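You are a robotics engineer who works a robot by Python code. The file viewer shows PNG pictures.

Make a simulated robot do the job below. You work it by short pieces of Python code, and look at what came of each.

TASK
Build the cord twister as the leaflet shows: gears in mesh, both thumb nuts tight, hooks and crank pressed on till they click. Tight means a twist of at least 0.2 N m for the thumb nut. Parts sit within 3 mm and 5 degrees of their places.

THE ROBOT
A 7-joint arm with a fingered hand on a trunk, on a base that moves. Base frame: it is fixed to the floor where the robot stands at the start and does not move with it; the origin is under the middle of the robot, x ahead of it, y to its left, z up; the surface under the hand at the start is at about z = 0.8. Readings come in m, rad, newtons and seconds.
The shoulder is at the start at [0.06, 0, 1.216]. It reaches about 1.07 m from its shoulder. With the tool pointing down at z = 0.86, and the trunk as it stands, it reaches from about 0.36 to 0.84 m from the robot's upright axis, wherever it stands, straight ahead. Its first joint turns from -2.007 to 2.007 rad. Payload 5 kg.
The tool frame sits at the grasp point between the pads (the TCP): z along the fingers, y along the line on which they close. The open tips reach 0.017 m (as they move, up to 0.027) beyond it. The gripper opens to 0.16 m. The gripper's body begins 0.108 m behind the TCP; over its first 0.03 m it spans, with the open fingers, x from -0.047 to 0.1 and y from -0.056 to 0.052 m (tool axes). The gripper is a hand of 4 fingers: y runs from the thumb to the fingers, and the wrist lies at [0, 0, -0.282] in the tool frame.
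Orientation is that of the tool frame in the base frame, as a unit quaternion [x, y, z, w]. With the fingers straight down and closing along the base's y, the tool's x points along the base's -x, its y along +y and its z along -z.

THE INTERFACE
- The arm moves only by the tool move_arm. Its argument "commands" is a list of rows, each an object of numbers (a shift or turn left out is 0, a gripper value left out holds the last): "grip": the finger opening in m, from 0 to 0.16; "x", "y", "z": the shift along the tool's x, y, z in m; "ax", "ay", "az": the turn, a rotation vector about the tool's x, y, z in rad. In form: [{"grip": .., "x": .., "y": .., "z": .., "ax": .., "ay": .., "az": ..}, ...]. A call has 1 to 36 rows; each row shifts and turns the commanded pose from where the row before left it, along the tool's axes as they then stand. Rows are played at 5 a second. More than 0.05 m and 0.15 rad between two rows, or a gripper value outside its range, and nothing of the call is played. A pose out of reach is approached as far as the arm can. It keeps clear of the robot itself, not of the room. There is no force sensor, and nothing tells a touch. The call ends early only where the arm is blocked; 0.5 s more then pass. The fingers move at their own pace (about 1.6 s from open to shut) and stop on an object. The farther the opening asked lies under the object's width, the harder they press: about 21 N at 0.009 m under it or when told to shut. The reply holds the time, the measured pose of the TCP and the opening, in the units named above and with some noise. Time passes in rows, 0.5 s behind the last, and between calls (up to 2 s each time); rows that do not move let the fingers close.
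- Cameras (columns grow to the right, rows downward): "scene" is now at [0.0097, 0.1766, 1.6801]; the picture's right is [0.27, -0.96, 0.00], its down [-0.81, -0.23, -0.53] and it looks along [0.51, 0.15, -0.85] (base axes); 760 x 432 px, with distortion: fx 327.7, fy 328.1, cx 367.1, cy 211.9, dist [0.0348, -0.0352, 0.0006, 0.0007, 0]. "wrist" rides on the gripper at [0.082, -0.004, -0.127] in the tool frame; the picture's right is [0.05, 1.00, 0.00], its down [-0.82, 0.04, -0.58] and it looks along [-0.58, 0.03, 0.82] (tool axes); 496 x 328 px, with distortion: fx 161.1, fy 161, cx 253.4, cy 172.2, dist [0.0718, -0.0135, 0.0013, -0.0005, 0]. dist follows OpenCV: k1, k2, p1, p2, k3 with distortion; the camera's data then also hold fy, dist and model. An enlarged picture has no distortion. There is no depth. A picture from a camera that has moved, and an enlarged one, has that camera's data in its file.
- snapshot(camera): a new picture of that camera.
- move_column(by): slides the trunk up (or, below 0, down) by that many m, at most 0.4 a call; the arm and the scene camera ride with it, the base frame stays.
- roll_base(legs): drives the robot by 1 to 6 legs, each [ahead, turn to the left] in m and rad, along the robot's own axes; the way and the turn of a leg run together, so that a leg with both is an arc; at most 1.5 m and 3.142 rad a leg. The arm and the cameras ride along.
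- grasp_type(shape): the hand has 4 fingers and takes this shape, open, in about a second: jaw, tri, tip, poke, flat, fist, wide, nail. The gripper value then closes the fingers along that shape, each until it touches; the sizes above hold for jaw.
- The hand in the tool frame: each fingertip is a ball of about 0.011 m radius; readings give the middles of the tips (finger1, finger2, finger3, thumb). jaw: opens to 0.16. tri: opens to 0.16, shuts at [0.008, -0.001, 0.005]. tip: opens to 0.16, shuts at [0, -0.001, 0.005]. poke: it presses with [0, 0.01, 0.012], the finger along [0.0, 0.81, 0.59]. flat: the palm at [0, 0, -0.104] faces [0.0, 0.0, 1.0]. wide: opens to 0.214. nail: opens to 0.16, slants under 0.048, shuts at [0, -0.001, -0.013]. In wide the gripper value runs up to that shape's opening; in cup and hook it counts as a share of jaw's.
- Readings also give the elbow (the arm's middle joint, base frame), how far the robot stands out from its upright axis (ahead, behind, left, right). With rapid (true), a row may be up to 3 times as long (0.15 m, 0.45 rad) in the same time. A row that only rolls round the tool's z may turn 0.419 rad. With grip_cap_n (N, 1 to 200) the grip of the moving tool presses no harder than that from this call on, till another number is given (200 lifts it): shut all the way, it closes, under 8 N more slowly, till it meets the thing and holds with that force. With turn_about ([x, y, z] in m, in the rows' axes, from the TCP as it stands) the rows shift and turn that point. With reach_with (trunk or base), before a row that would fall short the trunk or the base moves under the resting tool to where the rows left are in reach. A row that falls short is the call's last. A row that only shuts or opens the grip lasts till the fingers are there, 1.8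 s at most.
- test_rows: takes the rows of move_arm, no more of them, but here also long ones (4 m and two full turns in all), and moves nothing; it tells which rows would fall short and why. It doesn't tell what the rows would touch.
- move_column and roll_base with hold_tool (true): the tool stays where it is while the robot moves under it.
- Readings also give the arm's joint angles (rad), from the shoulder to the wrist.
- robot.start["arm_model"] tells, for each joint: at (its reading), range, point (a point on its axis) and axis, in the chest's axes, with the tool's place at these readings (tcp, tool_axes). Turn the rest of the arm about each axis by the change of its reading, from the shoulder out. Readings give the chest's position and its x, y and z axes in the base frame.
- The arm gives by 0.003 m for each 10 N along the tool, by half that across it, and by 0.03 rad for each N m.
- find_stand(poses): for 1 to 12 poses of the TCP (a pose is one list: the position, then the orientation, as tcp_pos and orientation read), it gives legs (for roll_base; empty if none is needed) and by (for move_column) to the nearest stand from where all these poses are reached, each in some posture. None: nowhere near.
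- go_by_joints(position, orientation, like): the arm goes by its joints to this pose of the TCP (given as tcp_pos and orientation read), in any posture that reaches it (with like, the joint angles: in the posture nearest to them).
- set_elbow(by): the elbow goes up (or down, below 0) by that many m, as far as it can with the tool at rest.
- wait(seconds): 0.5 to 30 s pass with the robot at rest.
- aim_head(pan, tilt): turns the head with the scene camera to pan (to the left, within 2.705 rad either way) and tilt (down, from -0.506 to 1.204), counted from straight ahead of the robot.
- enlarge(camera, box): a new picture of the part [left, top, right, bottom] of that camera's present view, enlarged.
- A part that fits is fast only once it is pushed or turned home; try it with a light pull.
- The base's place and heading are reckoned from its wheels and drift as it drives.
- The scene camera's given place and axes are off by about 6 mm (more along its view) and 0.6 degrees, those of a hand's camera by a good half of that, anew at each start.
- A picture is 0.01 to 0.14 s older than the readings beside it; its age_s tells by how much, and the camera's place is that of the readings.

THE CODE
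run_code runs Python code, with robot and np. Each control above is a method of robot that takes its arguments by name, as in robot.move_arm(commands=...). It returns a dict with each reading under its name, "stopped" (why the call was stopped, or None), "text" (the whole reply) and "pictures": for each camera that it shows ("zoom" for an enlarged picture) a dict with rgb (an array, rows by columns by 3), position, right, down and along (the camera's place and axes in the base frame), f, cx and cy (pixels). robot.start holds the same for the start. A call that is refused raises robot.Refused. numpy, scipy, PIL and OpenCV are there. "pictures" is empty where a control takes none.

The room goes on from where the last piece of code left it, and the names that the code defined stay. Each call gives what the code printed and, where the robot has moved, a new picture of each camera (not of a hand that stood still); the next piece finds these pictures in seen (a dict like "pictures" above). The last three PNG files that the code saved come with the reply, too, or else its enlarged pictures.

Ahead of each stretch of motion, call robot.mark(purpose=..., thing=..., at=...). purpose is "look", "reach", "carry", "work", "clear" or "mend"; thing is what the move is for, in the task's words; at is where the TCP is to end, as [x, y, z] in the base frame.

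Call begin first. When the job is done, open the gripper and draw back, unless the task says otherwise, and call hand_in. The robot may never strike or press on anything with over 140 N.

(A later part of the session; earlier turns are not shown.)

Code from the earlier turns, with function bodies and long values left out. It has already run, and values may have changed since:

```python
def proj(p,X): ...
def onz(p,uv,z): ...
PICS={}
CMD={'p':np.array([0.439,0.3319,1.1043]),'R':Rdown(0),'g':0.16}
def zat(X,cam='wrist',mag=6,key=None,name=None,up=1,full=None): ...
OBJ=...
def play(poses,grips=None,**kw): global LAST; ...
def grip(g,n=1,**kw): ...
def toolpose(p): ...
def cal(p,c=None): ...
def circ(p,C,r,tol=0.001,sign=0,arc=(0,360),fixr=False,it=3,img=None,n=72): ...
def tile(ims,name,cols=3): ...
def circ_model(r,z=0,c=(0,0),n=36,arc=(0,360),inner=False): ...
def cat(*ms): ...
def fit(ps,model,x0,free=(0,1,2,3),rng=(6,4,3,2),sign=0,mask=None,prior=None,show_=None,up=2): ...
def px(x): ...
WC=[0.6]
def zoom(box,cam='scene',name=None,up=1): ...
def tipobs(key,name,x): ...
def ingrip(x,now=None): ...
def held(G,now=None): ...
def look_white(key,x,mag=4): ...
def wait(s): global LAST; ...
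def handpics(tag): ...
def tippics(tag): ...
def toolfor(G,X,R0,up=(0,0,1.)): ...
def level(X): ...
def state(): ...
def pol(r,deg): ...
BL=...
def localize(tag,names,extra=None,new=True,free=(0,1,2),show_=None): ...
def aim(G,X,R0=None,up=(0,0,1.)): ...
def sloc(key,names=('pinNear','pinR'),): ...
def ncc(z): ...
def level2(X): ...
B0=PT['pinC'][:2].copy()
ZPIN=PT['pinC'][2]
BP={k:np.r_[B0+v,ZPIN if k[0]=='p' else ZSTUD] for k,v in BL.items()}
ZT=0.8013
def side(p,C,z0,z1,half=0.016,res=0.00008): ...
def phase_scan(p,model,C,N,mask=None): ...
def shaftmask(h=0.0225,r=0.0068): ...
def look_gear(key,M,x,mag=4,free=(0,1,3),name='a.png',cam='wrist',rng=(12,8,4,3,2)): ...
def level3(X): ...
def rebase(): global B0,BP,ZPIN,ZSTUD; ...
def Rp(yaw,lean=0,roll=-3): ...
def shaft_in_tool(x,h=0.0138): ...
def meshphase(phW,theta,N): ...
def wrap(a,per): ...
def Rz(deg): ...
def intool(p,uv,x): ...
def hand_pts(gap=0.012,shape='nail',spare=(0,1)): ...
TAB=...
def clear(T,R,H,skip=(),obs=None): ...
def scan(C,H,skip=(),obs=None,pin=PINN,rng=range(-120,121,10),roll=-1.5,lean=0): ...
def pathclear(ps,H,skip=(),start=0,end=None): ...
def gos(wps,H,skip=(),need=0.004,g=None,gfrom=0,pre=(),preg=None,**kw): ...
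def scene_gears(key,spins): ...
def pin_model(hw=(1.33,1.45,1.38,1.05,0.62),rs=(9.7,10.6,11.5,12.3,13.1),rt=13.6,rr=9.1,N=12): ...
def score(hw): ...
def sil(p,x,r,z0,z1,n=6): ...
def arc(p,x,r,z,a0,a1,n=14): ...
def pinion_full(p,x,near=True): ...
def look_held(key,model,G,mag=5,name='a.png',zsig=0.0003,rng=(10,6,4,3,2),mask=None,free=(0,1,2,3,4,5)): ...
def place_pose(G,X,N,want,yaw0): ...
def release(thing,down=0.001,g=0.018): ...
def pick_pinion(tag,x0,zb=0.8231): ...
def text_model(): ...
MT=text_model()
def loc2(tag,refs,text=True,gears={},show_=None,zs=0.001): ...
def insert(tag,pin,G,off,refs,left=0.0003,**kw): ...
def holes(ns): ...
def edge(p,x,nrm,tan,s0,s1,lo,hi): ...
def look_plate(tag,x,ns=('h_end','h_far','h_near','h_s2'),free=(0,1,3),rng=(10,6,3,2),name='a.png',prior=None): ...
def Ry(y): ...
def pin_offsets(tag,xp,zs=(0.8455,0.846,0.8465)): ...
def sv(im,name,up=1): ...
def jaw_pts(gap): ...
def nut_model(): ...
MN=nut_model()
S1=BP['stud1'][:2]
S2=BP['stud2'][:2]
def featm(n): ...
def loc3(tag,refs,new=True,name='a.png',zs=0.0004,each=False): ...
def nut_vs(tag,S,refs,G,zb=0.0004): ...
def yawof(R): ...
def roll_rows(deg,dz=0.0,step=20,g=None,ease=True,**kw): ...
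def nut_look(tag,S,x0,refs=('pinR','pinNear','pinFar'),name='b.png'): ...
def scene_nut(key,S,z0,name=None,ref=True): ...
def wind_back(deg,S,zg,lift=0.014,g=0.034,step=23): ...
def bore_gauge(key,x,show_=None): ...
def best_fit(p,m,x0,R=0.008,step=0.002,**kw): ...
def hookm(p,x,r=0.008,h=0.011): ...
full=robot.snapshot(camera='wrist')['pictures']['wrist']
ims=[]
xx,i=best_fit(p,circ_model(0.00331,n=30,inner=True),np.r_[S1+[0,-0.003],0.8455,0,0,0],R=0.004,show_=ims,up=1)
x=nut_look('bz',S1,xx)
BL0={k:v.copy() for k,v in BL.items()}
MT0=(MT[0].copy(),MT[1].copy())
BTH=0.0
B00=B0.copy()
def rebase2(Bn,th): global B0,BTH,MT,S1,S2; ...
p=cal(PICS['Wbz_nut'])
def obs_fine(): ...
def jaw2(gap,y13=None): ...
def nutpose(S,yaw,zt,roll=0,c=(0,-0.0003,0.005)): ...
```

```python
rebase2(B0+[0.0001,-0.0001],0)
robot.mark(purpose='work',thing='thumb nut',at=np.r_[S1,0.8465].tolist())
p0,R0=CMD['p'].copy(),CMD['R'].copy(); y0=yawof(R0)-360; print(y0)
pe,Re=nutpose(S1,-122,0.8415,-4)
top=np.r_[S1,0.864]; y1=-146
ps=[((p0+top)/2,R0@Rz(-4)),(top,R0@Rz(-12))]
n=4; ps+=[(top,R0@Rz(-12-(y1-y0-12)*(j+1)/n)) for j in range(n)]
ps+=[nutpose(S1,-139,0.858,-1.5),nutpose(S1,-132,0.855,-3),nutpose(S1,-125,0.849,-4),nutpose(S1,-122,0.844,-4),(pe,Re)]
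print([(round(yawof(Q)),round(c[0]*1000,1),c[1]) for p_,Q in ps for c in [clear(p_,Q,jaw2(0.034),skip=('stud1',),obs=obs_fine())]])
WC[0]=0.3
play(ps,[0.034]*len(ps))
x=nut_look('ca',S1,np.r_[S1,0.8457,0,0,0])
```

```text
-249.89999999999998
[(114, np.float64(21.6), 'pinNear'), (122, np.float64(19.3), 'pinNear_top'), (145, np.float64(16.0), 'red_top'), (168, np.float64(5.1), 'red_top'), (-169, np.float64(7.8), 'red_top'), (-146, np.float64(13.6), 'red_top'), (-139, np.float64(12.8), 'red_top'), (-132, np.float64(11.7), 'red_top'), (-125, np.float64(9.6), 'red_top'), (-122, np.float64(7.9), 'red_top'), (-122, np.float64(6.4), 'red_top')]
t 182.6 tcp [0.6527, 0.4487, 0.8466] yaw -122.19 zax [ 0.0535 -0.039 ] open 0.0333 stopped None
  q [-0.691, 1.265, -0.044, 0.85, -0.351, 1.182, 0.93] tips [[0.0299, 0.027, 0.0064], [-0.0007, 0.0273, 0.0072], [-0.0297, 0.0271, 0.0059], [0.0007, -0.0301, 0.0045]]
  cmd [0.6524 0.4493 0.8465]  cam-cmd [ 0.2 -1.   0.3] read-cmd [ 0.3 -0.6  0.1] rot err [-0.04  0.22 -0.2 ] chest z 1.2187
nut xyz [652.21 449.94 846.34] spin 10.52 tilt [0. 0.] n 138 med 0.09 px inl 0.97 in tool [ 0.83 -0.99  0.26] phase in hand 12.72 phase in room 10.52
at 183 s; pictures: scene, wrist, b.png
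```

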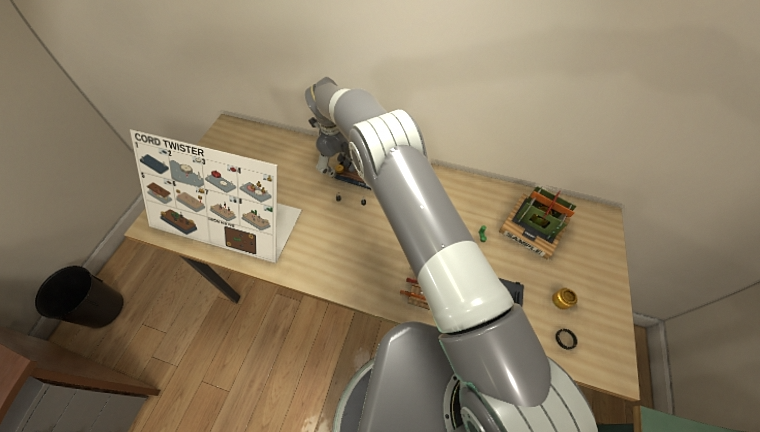

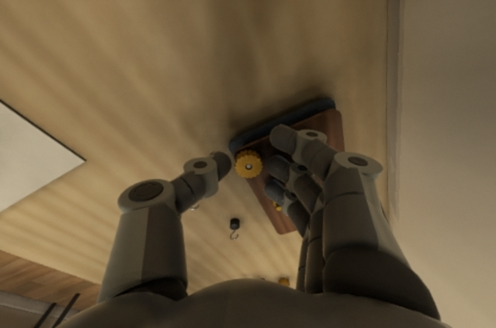

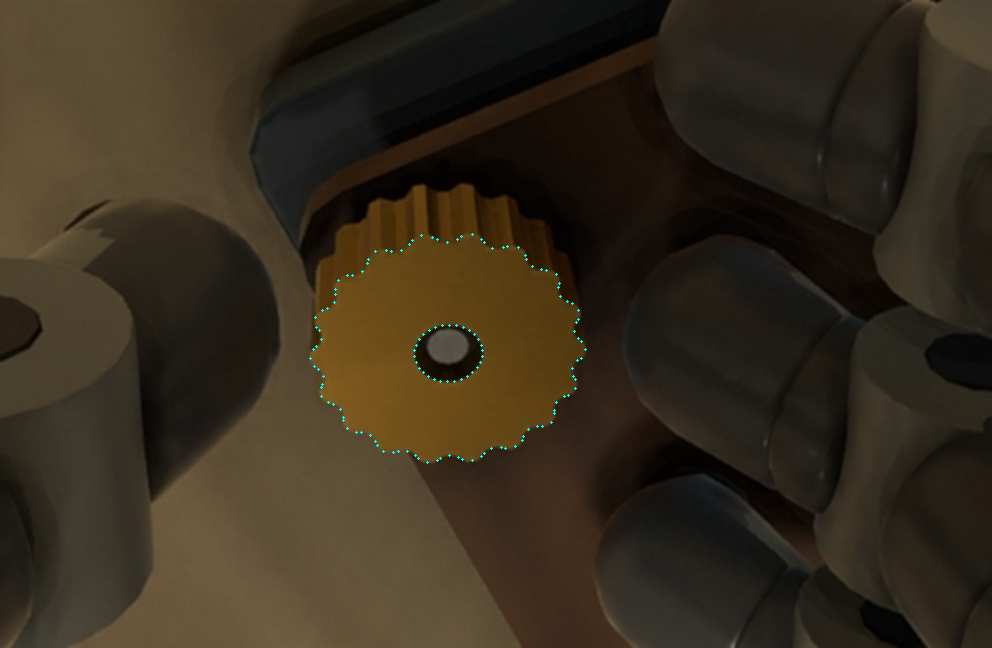

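```python
def turn_about_axis(C,deg,dz=0,step=6):
    p0,R0=CMD['p'].copy(),CMD['R'].copy(); n=int(np.ceil(abs(deg)/step)); c=np.r_[C[:2],0]
    return [(c+Rz(-deg*f)@(p0-c)-[0,0,dz*f],Rz(-deg*f)@R0) for f in (np.arange(n)+1)/n]
def nut_fix(tag,zt,x0,name='b.png'):
    """nut with its height fixed"""
    z=zat(x0[:3],key='W%s_nut'%tag,mag=5); p=cal(z)
    xb,i=best_fit(p,circ_model(0.00331,n=30,inner=True),np.r_[x0[:2],zt,0,0,0],R=0.002); best=None
    for s in (0,5,10,15):
        x=xb.copy(); x[3]=np.radians(s); ims=[]
        x,i=fit(p,MN,x,free=(3,),rng=(6,4)); x,i=fit(p,MN,x,free=(0,1,3),rng=(3,2,2),show_=ims); sc=float(i.split()[-1])*int(i.split()[1])
        if best is None or sc>best[0]: best=(sc,x,i,ims)
    _,x,i,ims=best
    if name: tile(ims,name,1)
    t,R=toolpose(z); hs=np.degrees(x[3])-yawof(R)
    print('nut',px(x),i,'in tool',(ingrip(x,(t,R))[0]*1000).round(2),'phase in hand %.2f'%(hs%20),'in room %.2f'%(np.degrees(x[3])%20),'yaw err %.2f'%wrap(yawof(R)-yawof(CMD['R']),360))
    return x
pc=CMD['p']+CMD['R']@[0.0004,-0.0003,0]; R=CMD['R']
play([(pc,R)]*4,[0.0]*4,grip_cap_n=14)
x=nut_fix('cb',0.84575,x,name='a.png')
CN=(CMD['p']+CMD['R']@[0,-0.0003,0.005])[:2]
play(turn_about_axis(CN,12))
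x=nut_fix('cc',0.84575,x)
```

```text
t 184.3 tcp [0.65, 0.4499, 0.8464] yaw -122.20 zax [ 0.0589 -0.0405] open 0.0135 stopped None
  q [-0.695, 1.264, -0.045, 0.853, -0.351, 1.18, 0.935] tips [[0.0305, 0.0066, 0.006], [-0.0008, 0.0224, 0.0069], [-0.03, 0.0076, 0.0059], [0.0009, -0.0245, 0.0035]]
  cmd [0.6524 0.4498 0.8465]  cam-cmd [-0.7 -0.7 -0. ] read-cmd [-2.4  0.1 -0.1] rot err [-0.17  0.13 -0.28] chest z 1.2187
nut xyz [651.69 450.23 845.75] spin 10.57 tilt [0. 0.] n 128 med 0.11 px inl 0.90 in tool [ 0.78 -0.1   0.7 ] phase in hand 12.81 in room 10.57 yaw err -0.24
t 185.3 tcp [0.6507, 0.4522, 0.8465] yaw -134.05 zax [ 0.0478 -0.0514] open 0.012 stopped None
  q [-0.714, 1.283, -0.089, 0.819, -0.319, 1.218, 1.115] tips [[0.0303, 0.002, 0.0032], [-0.0008, 0.0224, 0.0069], [-0.0301, 0.0029, 0.0037], [0.0005, -0.0214, 0.004]]
  cmd [0.6524 0.4498 0.8465]  cam-cmd [ 0.6  0.8 -0.7] read-cmd [-1.7  2.4  0. ] rot err [-0.27 -0.04 -0.11] chest z 1.2187
nut xyz [653.35 450.52 845.75] spin -1.48 tilt [0. 0.] n 124 med 0.15 px inl 0.94 in tool [0.65 1.2  0.57] phase in hand 12.59 in room 18.52 yaw err -0.08
at 185 s; pictures: scene, wrist, a.png, b.png
```

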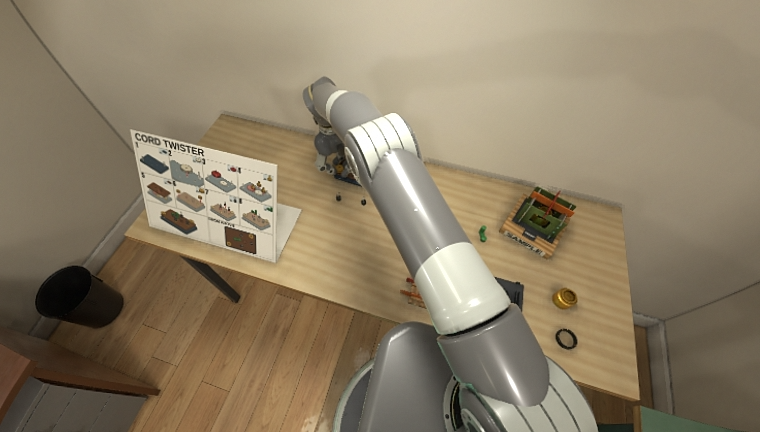

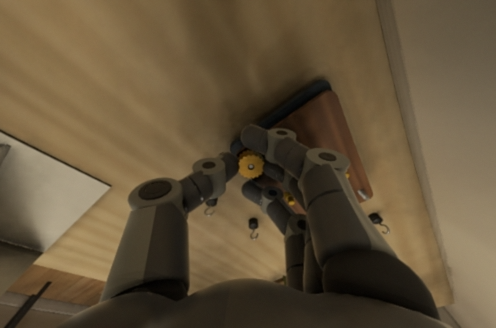

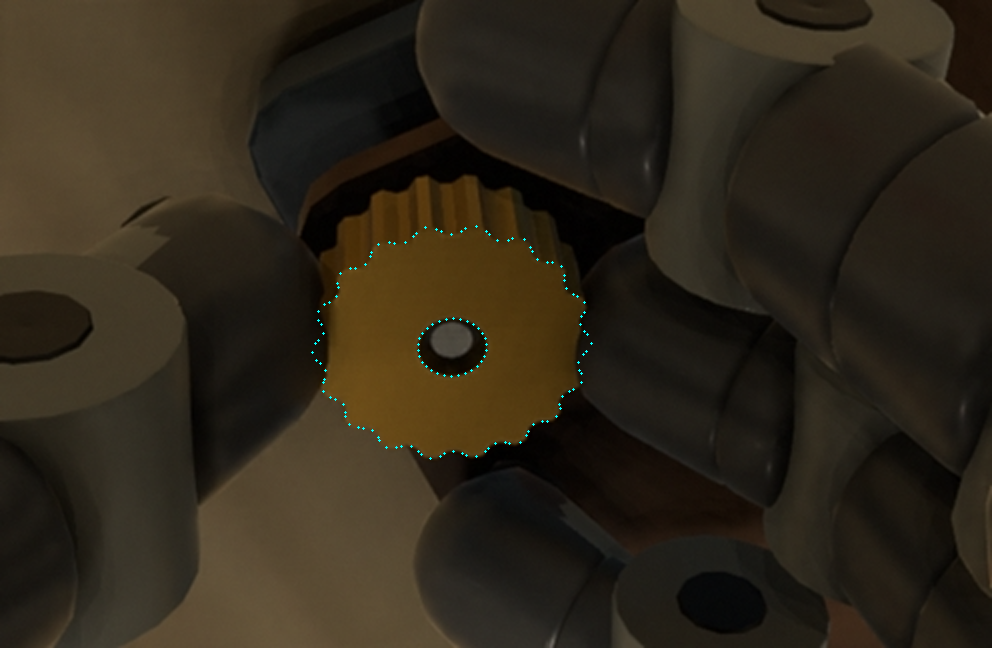

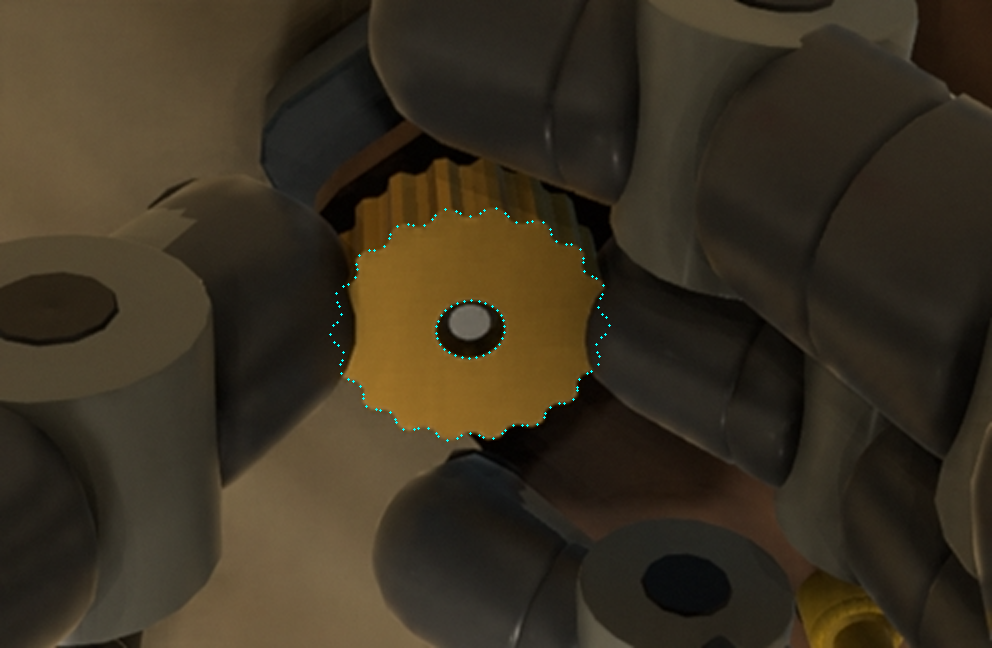

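```python
def turn_nut(S,deg,c,dz=0,step=8,g=None,**kw):
    """turn about the stud with the nut's axis at tool point c"""
    p0,R0=CMD['p'].copy(),CMD['R'].copy(); n=int(np.ceil(abs(deg)/step)); c=np.array(c); P0=p0+R0@c; P1=np.r_[S,P0[2]-dz]; ps=[]
    for j in range(n):
        f=(j+1)/n; R=Rz(-deg*f)@R0; w=min(1,(j+1)/2); P=np.r_[P0[:2]*(1-w)+P1[:2]*w,P0[2]-dz*f]; ps.append((P-R@c,R))
    return play(ps,None if g is None else [g]*n,**kw)
SN=np.array([0.6526,0.4497])
turn_nut(SN,72,[0.0005,0.0008,0.005],dz=0.0001,g=0.0,grip_cap_n=8)
x=nut_fix('cd',0.8455,x); bore_gauge('Wcd_nut',x)
```

```text
t 187.5 tcp [0.6526, 0.4513, 0.8463] yaw 153.85 zax [-0.0329 -0.0622] open 0.0112 stopped None
  q [-0.75, 1.398, -0.3, 0.604, -0.134, 1.456, 2.19] tips [[0.0301, 0.0037, 0.0037], [-0.0001, 0.0233, 0.0073], [-0.0297, 0.0055, 0.0048], [0.0005, -0.0214, 0.004]]
  cmd [0.6527 0.4509 0.8464]  cam-cmd [ 1.   0.6 -0. ] read-cmd [-0.1  0.4 -0.1] rot err [-0.08  0.15 -0.26] chest z 1.2187
nut xyz [653.23 449.95 845.5 ] spin 6.79 tilt [0. 0.] n 122 med 0.12 px inl 0.98 in tool [0.82 1.02 0.92] phase in hand 13.00 in room 6.79 yaw err -0.21
  nut top above stud top 1.20 mm
at 188 s; pictures: scene, wrist, b.png
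```

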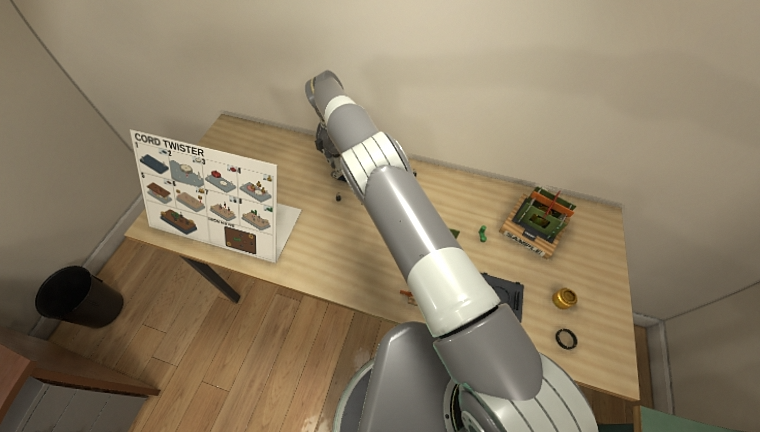

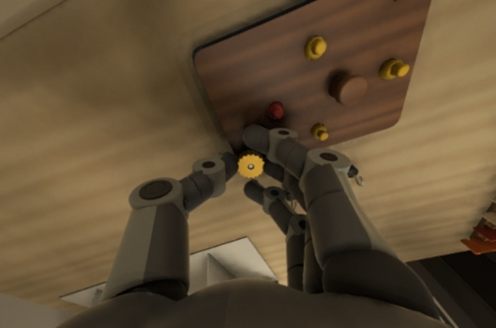

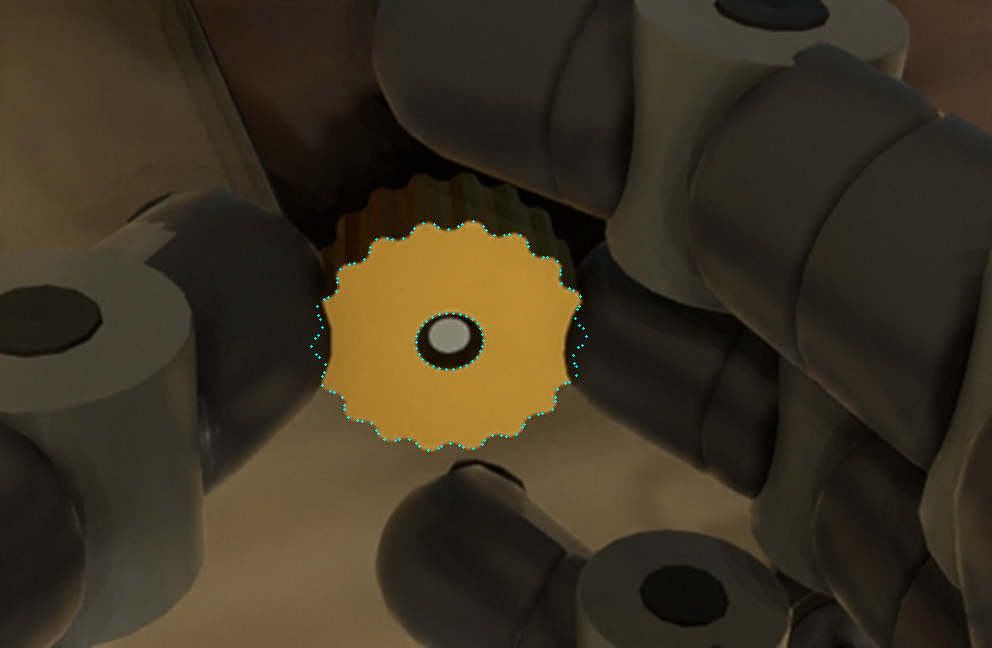

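```python
def gauge2(key,x,pr=True):
    p=cal(PICS[key]); xb,i=best_fit(p,circ_model(0.00331,n=30,inner=True),np.r_[x[:3],0,0,0],R=0.002)
    v=xb[:3]-np.array(p['position']); tn=np.hypot(*v[:2])/-v[2]; e=v[:2]/np.hypot(*v[:2])
    best=None
    for h0 in (0,0.001,0.002):
        C,r,er=circ(p,np.r_[xb[:2]-e*h0*tn,xb[2]],0.002,tol=0.0005,sign=-1,fixr=False)
        if best is None or er<best[2]: best=(C,r,er)
    C,r,er=best; dd=(C[:2]-xb[:2]); h=-(dd@e)/tn
    if pr: print('  %s: nut top above stud %.2f mm (r %.2f err %.3f lateral %.2f)'%(key,h*1000,r*1000,er,np.cross(e,dd)*1000))
    return h
for k,xx in (('Wby_nut',[0.6535,0.448,0.8455]),('Wbz_nut',[0.6524,0.4494,0.8455]),('Wca_nut',[0.6522,0.450,0.8457]),('Wcb_nut',[0.6517,0.4502,0.8457]),('Wcc_nut',[0.6533,0.4505,0.8457]),('Wcd_nut',x[:3])):
    gauge2(k,np.array(xx))
gauge2('Wbx_nut',np.array([0.6516,0.4521,0.8466]))
```

```text
Wby_nut: nut top above stud 1.34 mm (r 1.97 err 0.016 lateral -0.00)
  Wbz_nut: nut top above stud 1.35 mm (r 1.98 err 0.014 lateral -0.00)
  Wca_nut: nut top above stud 1.30 mm (r 2.01 err 0.015 lateral 0.00)
  Wcb_nut: nut top above stud 1.28 mm (r 2.00 err 0.012 lateral 0.00)
  Wcc_nut: nut top above stud 1.26 mm (r 2.00 err 0.013 lateral -0.00)
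  Wcd_nut: nut top above stud 1.09 mm (r 2.01 err 0.015 lateral 0.00)
  Wbx_nut: nut top above stud 1.98 mm (r 1.90 err 0.063 lateral 0.01)
at 188 s; pictures: none, as the robot has not moved
```

```python
p0,R0=CMD['p'].copy(),CMD['R'].copy(); y0=yawof(R0)-360; print(y0)
SN=np.array([0.6526,0.4497]); top=np.r_[SN,0.8635]
ps=[(p0,R0),(p0+[0,0,0.005],Rp(y0,0,-3)),(top-[0,0,0.004],Rp(y0+4,0,-1)),(top,Rp(y0+12,0,0))]
y1=88; n=int(np.ceil((y1-y0-12)/23)); ps+=[(top,Rp(y0+12+(y1-y0-12)*(j+1)/n,0,0)) for j in range(n)]
ps+=[(np.r_[SN,0.853],Rp(96,0,0)),(np.r_[SN,0.8473],Rp(100,0,0))]
print([(round(yawof(Q)),round(c[0]*1000,1)) for p_,Q in ps for c in [clear(p_,Q,jaw2(0.031),skip=('stud1',),obs=obs_fine())]])
play(ps,[0.031]*len(ps),grip_cap_n=8)
x=nut_fix('ce',0.8451,np.r_[SN,0.8451]); gauge2('Wce_nut',x)
```

```text
-206.0
[(154, np.float64(4.8)), (154, np.float64(6.6)), (158, np.float64(6.2)), (166, np.float64(5.5)), (-172, np.float64(7.5)), (-151, np.float64(15.2)), (-129, np.float64(14.5)), (-107, np.float64(8.8)), (-86, np.float64(4.8)), (-64, np.float64(13.3)), (-42, np.float64(27.0)), (-20, np.float64(29.5)), (1, np.float64(23.4)), (23, np.float64(15.4)), (45, np.float64(12.6)), (66, np.float64(17.0)), (88, np.float64(25.7)), (96, np.float64(26.2)), (100, np.float64(25.8))]
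t 192.7 tcp [0.6544, 0.4505, 0.8482] yaw 99.98 zax [ 0.0002 -0.0028] open 0.03 stopped None
  q [-0.456, 1.335, 0.515, 0.794, -0.932, 1.316, -2.827] tips [[0.0299, 0.026, 0.006], [-0.0002, 0.0264, 0.0065], [-0.03, 0.026, 0.006], [-0.0006, -0.0276, 0.0038]]
  cmd [0.6526 0.4497 0.8473]  cam-cmd [ 0.1 -0.3  0.4] read-cmd [1.8 0.8 0.9] rot err [-0.14 -0.01  0.06] chest z 1.2168
nut xyz [652.47 449.34 845.1 ] spin 6.76 tilt [0. 0.] n 137 med 0.15 px inl 0.98 in tool [0.38 0.88 2.66] phase in hand 6.73 in room 6.76 yaw err 0.02
  Wce_nut: nut top above stud 1.11 mm (r 1.99 err 0.016 lateral -0.01)
at 193 s; pictures: scene, wrist, b.png
```

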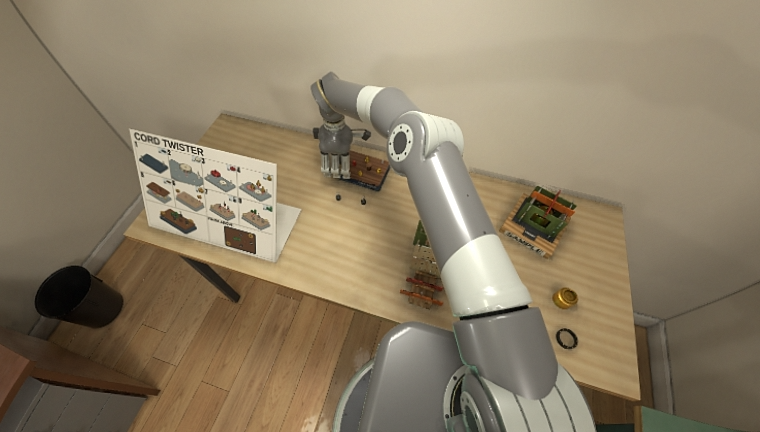

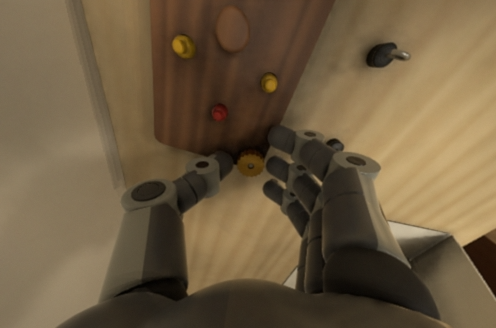

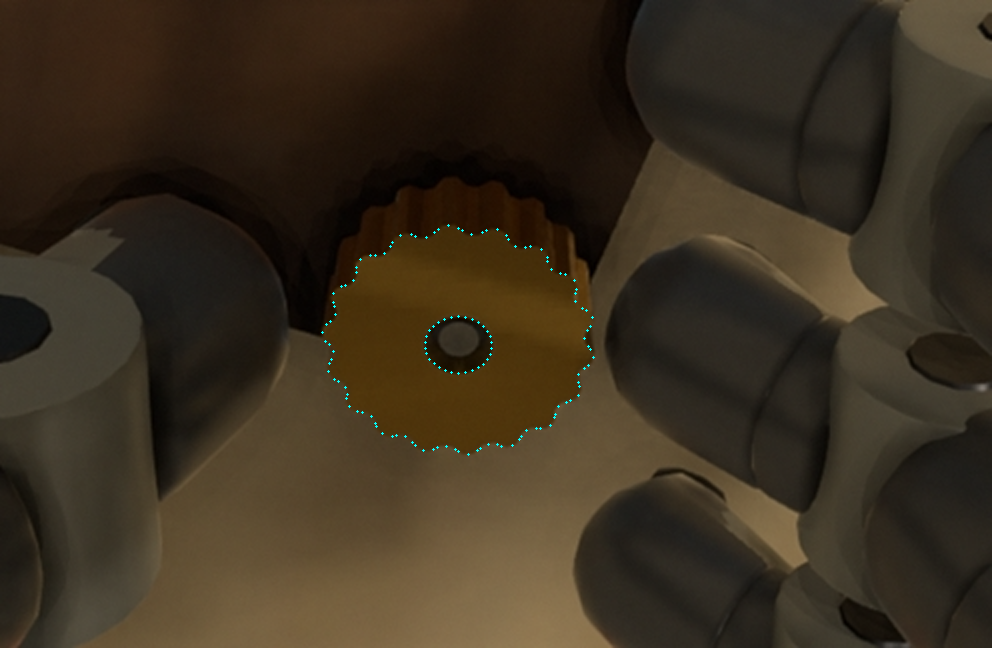

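```python
pc=CMD['p']+np.array([-0.0003,-0.0004,-0.0001]); R=CMD['R']
play([(pc,R)]*4,[0.0]*4,grip_cap_n=5)
def phase(x): return (np.degrees(x[3])-yawof(toolpose(PICS[LK[0]])[1]))%20
LK=['']
x=nut_fix('cf',0.8451,x,name=None); LK[0]='Wcf_nut'; ph0=phase(x); h=gauge2('Wcf_nut',x)
for j,deg in enumerate((130,70,50,35,35,30)):
    tag='cg%d'%j
    play(roll_rows(deg,0,step=20,ease=deg>60))
    x=nut_fix(tag,0.844+h-deg/360000,x); LK[0]='W%s_nut'%tag; ph=phase(x); h1=gauge2(LK[0],x)
    lag=wrap(ph-ph0,20); it=ingrip(x,toolpose(PICS[LK[0]]))[0]
    print('   turned',deg,'lag %.1f'%lag,'advance %.2f of %.2f'%((h-h1)*1000,deg/360)); 
    bad=abs(lag)>2+deg*0.03 or abs(it[0])>0.0016 or (h-h1)*1000<deg/360-0.06
    ph0,h=ph,h1
    if bad: break
```

```text
t 194.0 tcp [0.6517, 0.4501, 0.8477] yaw 99.82 zax [ 0.0002 -0.0028] open 0.0142 stopped None
  q [-0.456, 1.333, 0.513, 0.798, -0.932, 1.312, -2.822] tips [[0.0302, 0.0109, 0.0057], [0.0002, 0.0244, 0.0072], [-0.0304, 0.0102, 0.0074], [0.0, -0.024, 0.0036]]
  cmd [0.6523 0.4493 0.8472]  cam-cmd [ 0.8  0.1 -1. ] read-cmd [-0.6  0.8  0.5] rot err [-0.2  -0.03 -0.09] chest z 1.2167
nut xyz [652.25 448.77 845.1 ] spin 6.74 tilt [0. 0.] n 133 med 0.28 px inl 0.95 in tool [0.82 0.26 1.94] phase in hand 6.87 in room 6.74 yaw err -0.13
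  Wcf_nut: nut top above stud 1.12 mm (r 1.98 err 0.015 lateral -0.00)
t 196.0 tcp [0.6515, 0.4484, 0.8479] yaw -30.27 zax [-0.003  -0.0033] open 0.0127 stopped None
  q [-0.553, 1.29, 0.244, 0.806, -0.618, 1.26, -0.637] tips [[0.0299, 0.0074, 0.0047], [0.0, 0.0226, 0.0074], [-0.0299, 0.0062, 0.0061], [0.0003, -0.0218, 0.004]]
  cmd [0.6523 0.4493 0.8472]  cam-cmd [-0.6 -1.9 -0.8] read-cmd [-0.8 -0.9  0.7] rot err [-0.19  0.13 -0.34] chest z 1.2146
nut xyz [651.82 449.27 844.76] spin 1.42 tilt [0. 0.] n 126 med 0.11 px inl 0.95 in tool [0.47 0.85 2.39] phase in hand 11.73 in room 1.42 yaw err -0.31
  Wcg0_nut: nut top above stud 0.74 mm (r 2.01 err 0.001 lateral -0.00)
   turned 130 lag 4.9 advance 0.38 of 0.36
t 197.4 tcp [0.6525, 0.4501, 0.8481] yaw -100.30 zax [0. 0.] open 0.012 stopped None
  q [-0.632, 1.279, 0.045, 0.805, -0.396, 1.241, 0.506] tips [[0.0299, 0.0074, 0.0047], [0.0001, 0.0225, 0.0071], [-0.0299, 0.0062, 0.0061], [-0.0006, -0.02, 0.0031]]
  cmd [0.6523 0.4493 0.8472]  cam-cmd [ 1.   0.1 -0.3] read-cmd [0.2 0.8 0.9] rot err [-0.04 -0.16 -0.27] chest z 1.2147
nut xyz [652.48 448.02 844.55] spin 2.08 tilt [0. 0.] n 120 med 0.10 px inl 0.94 in tool [-1.63  0.05  2.84] phase in hand 2.36 in room 2.08 yaw err -0.28
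  Wcg1_nut: nut top above stud 0.65 mm (r 2.02 err 0.016 lateral -0.00)
   turned 70 lag -9.4 advance 0.09 of 0.19
at 197 s; pictures: scene, wrist, b.png
```

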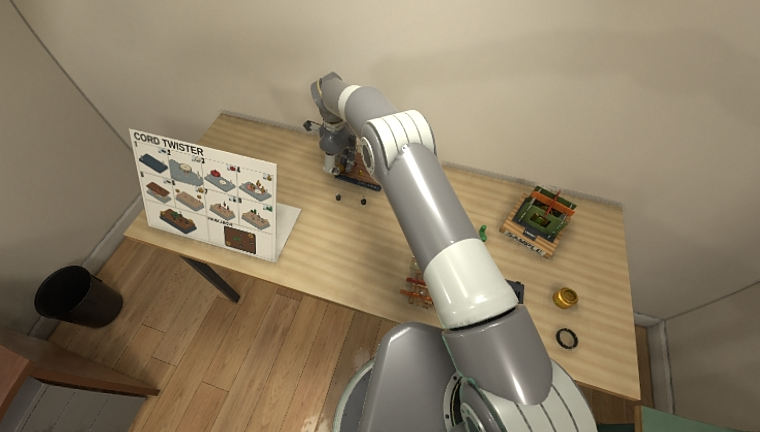

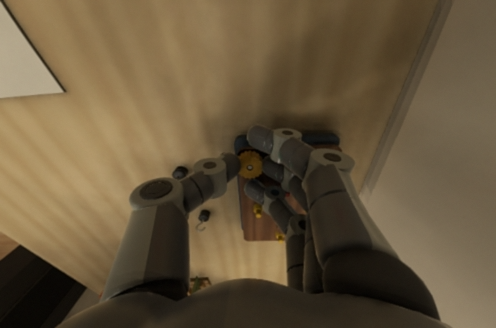

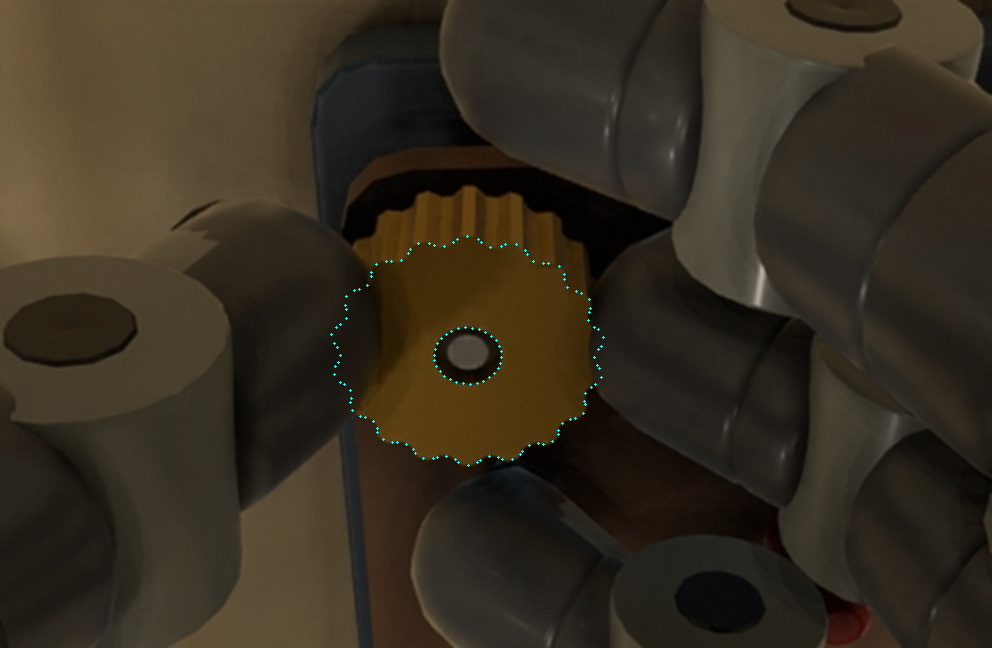

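```python
SN=np.array([0.6523,0.4490])
ps=[nutpose(SN,-104,0.845,-1),nutpose(SN,-111,0.848,-2.5),nutpose(SN,-118,0.848,-4),nutpose(SN,-122,0.845,-4.5),nutpose(SN,-123,0.8411,-4.5)]
gs=[0.027,0.028,0.032,0.033,0.033]
print([(round(yawof(Q)),round(c[0]*1000,1)) for (p_,Q),g in zip(ps,gs) for c in [clear(p_,Q,jaw2(g),skip=('stud1',),obs=obs_fine())]])
play(ps,gs,grip_cap_n=8)
x=nut_fix('ch',0.84465,np.r_[SN,0.8446]); h=gauge2('Wch_nut',x)
```

```text
[(-104, np.float64(-0.6)), (-111, np.float64(5.3)), (-118, np.float64(8.9)), (-122, np.float64(8.7)), (-123, np.float64(6.1))]
t 198.9 tcp [0.6531, 0.449, 0.8469] yaw -123.12 zax [ 0.0613 -0.0418] open 0.033 stopped None
  q [-0.689, 1.264, -0.031, 0.853, -0.374, 1.18, 0.962] tips [[0.0301, 0.0267, 0.0063], [0.0003, 0.0284, 0.0064], [-0.0298, 0.026, 0.0073], [-0.0004, -0.0297, 0.0037]]
  cmd [0.6522 0.4491 0.8461]  cam-cmd [ 1.9 -0.  -0.3] read-cmd [ 0.9 -0.1  0.8] rot err [ 0.05  0.3  -0.14] chest z 1.2168
nut xyz [653.53 446.77 844.65] spin 13.36 tilt [0. 0.] n 77 med 0.75 px inl 0.55 in tool [-1.69  1.38  1.74] phase in hand 16.49 in room 13.36 yaw err -0.13
  Wch_nut: nut top above stud 1.14 mm (r 2.03 err 0.011 lateral -1.20)
at 199 s; pictures: scene, wrist, b.png
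```

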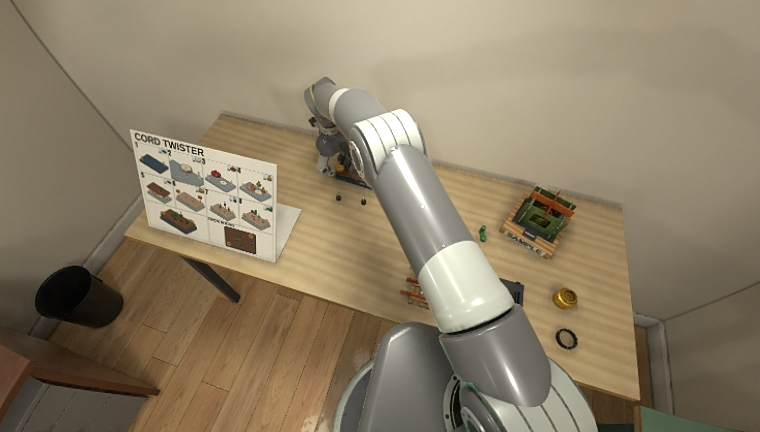

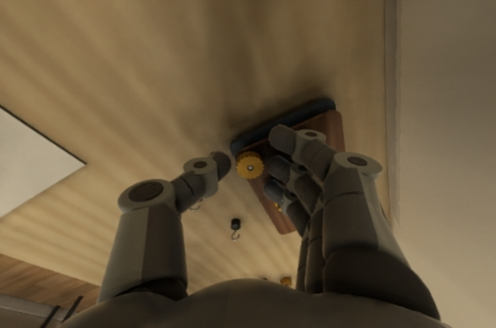

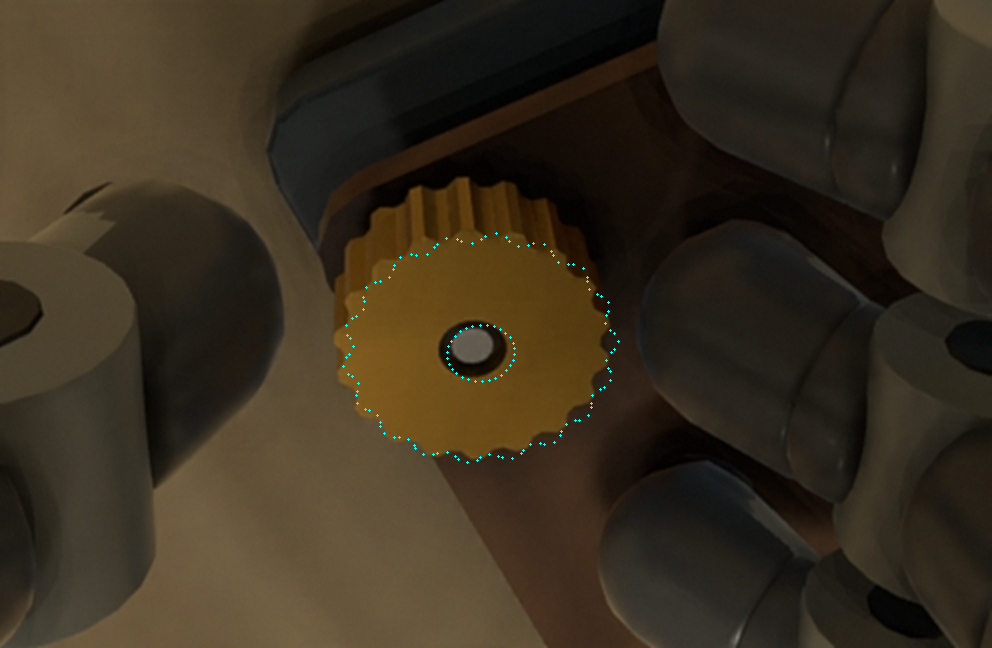

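```python
from scipy import ndimage as ndi
def bore_center(p,x0):
    im=p['rgb'].astype(float); u=proj(p,x0[:3])[0]; s=np.linalg.norm(proj(p,np.array(x0[:3])+0.0033*np.array(p['right']))[0]-u)
    yy,xx=np.mgrid[:im.shape[0],:im.shape[1]]; rr=np.hypot(xx-u[0],yy-u[1])
    ref=np.median(im[(rr<2.6*s)&(rr>1.5*s)],0); m=(np.linalg.norm(im-ref,axis=2)<0.3*np.linalg.norm(ref))
    m=ndi.binary_opening(m,iterations=2); holes_=ndi.binary_fill_holes(m)&~m; holes_=ndi.binary_fill_holes(holes_); L,n=ndi.label(holes_); best=None
    for j in range(1,n+1):
        a=(L==j).sum(); c=np.array(ndi.center_of_mass(L==j))[::-1]; sc=abs(np.log(a/(np.pi*s*s*0.84)))+np.linalg.norm(c-u)/s/6
        if best is None or sc<best[0]: best=(sc,c)
    X=np.array(onz(p,best[1],x0[2])).reshape(-1)
    return fit(p,circ_model(0.00331,n=30,inner=True),np.r_[X[:3],0,0,0],free=(0,1),rng=(2,2))[0]
def nut_fix(tag,zt,x0,name='b.png',new=True):
    z=zat(x0[:3],key='W%s_nut'%tag,mag=5) if new else PICS['W%s_nut'%tag]; p=cal(z)
    xb=bore_center(p,np.r_[x0[:2],zt]); best=None
    for s in (0,5,10,15):
        x=xb.copy(); x[3]=np.radians(s); ims=[]
        x,i=fit(p,MN,x,free=(3,),rng=(5,3)); x,i=fit(p,MN,x,free=(0,1,3),rng=(2,2),show_=ims); sc=float(i.split()[-1])*int(i.split()[1])
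        if best is None or sc>best[0]: best=(sc,x,i,ims)
    _,x,i,ims=best
    if name: tile(ims,name,1)
    t,R=toolpose(z); hs=np.degrees(x[3])-yawof(R); global PH,INT
    PH=hs%20; INT=ingrip(x,(t,R))[0]
    print('nut',px(x),i,'in tool',(INT*1000).round(2),'phase in hand %.2f'%PH,'in room %.2f'%(np.degrees(x[3])%20),'yaw err %.2f'%wrap(yawof(R)-yawof(CMD['R']),360))
    return x
def gauge2(key,x,pr=True):
    p=cal(PICS[key]); xb=bore_center(p,x)
    v=xb[:3]-np.array(p['position']); tn=np.hypot(*v[:2])/-v[2]; e=v[:2]/np.hypot(*v[:2]); best=None
    for h0 in (0,0.001,0.002):
        C,r,er=circ(p,np.r_[xb[:2]-e*h0*tn,xb[2]],0.002,tol=0.0005,sign=-1,fixr=False); er+=abs(r-0.002)*200
        if best is None or er<best[2]: best=(C,r,er)
    C,r,er=best; dd=(C[:2]-xb[:2]); h=-(dd@e)/tn
    if pr: print('  %s: nut top above stud %.2f mm (r %.2f err %.3f lateral %.2f)'%(key,h*1000,r*1000,er,np.cross(e,dd)*1000))
    return h
x=nut_fix('ch',0.84465,x,new=False); h=gauge2('Wch_nut',x)
```

```text
nut xyz [653.1  447.65 844.65] spin 1.27 tilt [0. 0.] n 138 med 0.08 px inl 0.99 in tool [-1.19  0.55  1.68] phase in hand 4.40 in room 1.27 yaw err -0.13
  Wch_nut: nut top above stud 0.63 mm (r 2.03 err 0.018 lateral -0.01)
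at 199 s; pictures: b.png
```

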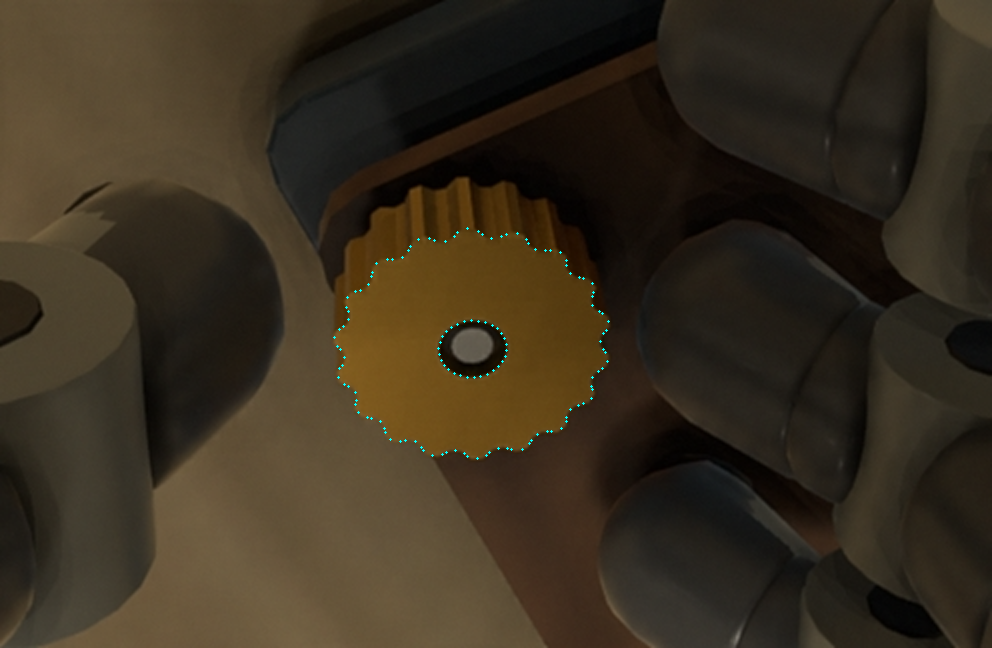

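```python
pc=CMD['p']+CMD['R']@[-0.0014,-0.0005,0.0003]; R=CMD['R']
play([(pc,R)]*5,[None]+[0.0]*4,grip_cap_n=14)
x=nut_fix('ci',0.84465,x,name='a.png'); ph0=PH
CT=np.array([0.0002,0.0008,0.005]); SN=(CMD['p']+CMD['R']@CT)[:2]; print(SN)
for j in range(6):
    turn_nut(SN,10,CT,step=5)
    x=nut_fix('cj%d'%j,0.8446,x); h=gauge2('Wcj%d_nut'%j,x); lag=wrap(PH-ph0-4,20)+4; ph0=PH; print('   lag %.2f'%lag)
    if lag>1.5 or abs(INT[0])>0.002: break
```

```text
t 200.7 tcp [0.6504, 0.4492, 0.846] yaw -123.12 zax [ 0.0613 -0.0418] open 0.0177 stopped None
  q [-0.689, 1.257, -0.03, 0.867, -0.372, 1.171, 0.965] tips [[0.0301, 0.0092, 0.005], [0.0003, 0.0242, 0.0062], [-0.0302, 0.0212, 0.0062], [-0.0001, -0.0219, 0.0041]]
  cmd [0.6511 0.4481 0.8458]  cam-cmd [0.3 0.5 0.7] read-cmd [-0.7  1.1  0.2] rot err [-0.11  0.11 -0.06] chest z 1.2168
nut xyz [652.67 448.11 844.65] spin 1.22 tilt [0. 0.] n 134 med 0.11 px inl 0.93 in tool [0.49 1.65 1.59] phase in hand 4.31 in room 1.22 yaw err -0.08
[0.6522 0.4477]
t 201.5 tcp [0.6499, 0.4497, 0.8468] yaw -132.92 zax [ 0.0544 -0.0548] open 0.0164 stopped None
  q [-0.707, 1.272, -0.066, 0.838, -0.346, 1.203, 1.117] tips [[0.0302, 0.0039, 0.0042], [0.0003, 0.0242, 0.0062], [-0.0293, 0.015, 0.0046], [0.0001, -0.0206, 0.0031]]
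  cmd [0.6512 0.4483 0.8458]  cam-cmd [ 0.   0.9 -1.1] read-cmd [-1.3  1.4  1. ] rot err [-0.05  0.1  -0.03] chest z 1.2168
nut xyz [653.2  447.29 844.6 ] spin -6.85 tilt [0. 0.] n 120 med 0.14 px inl 0.96 in tool [0.34 2.97 1.37] phase in hand 6.13 in room 13.15 yaw err 0.02
  Wcj0_nut: nut top above stud 0.60 mm (r 2.03 err 0.020 lateral 0.01)
   lag 1.82
at 201 s; pictures: scene, wrist, a.png, b.png
```

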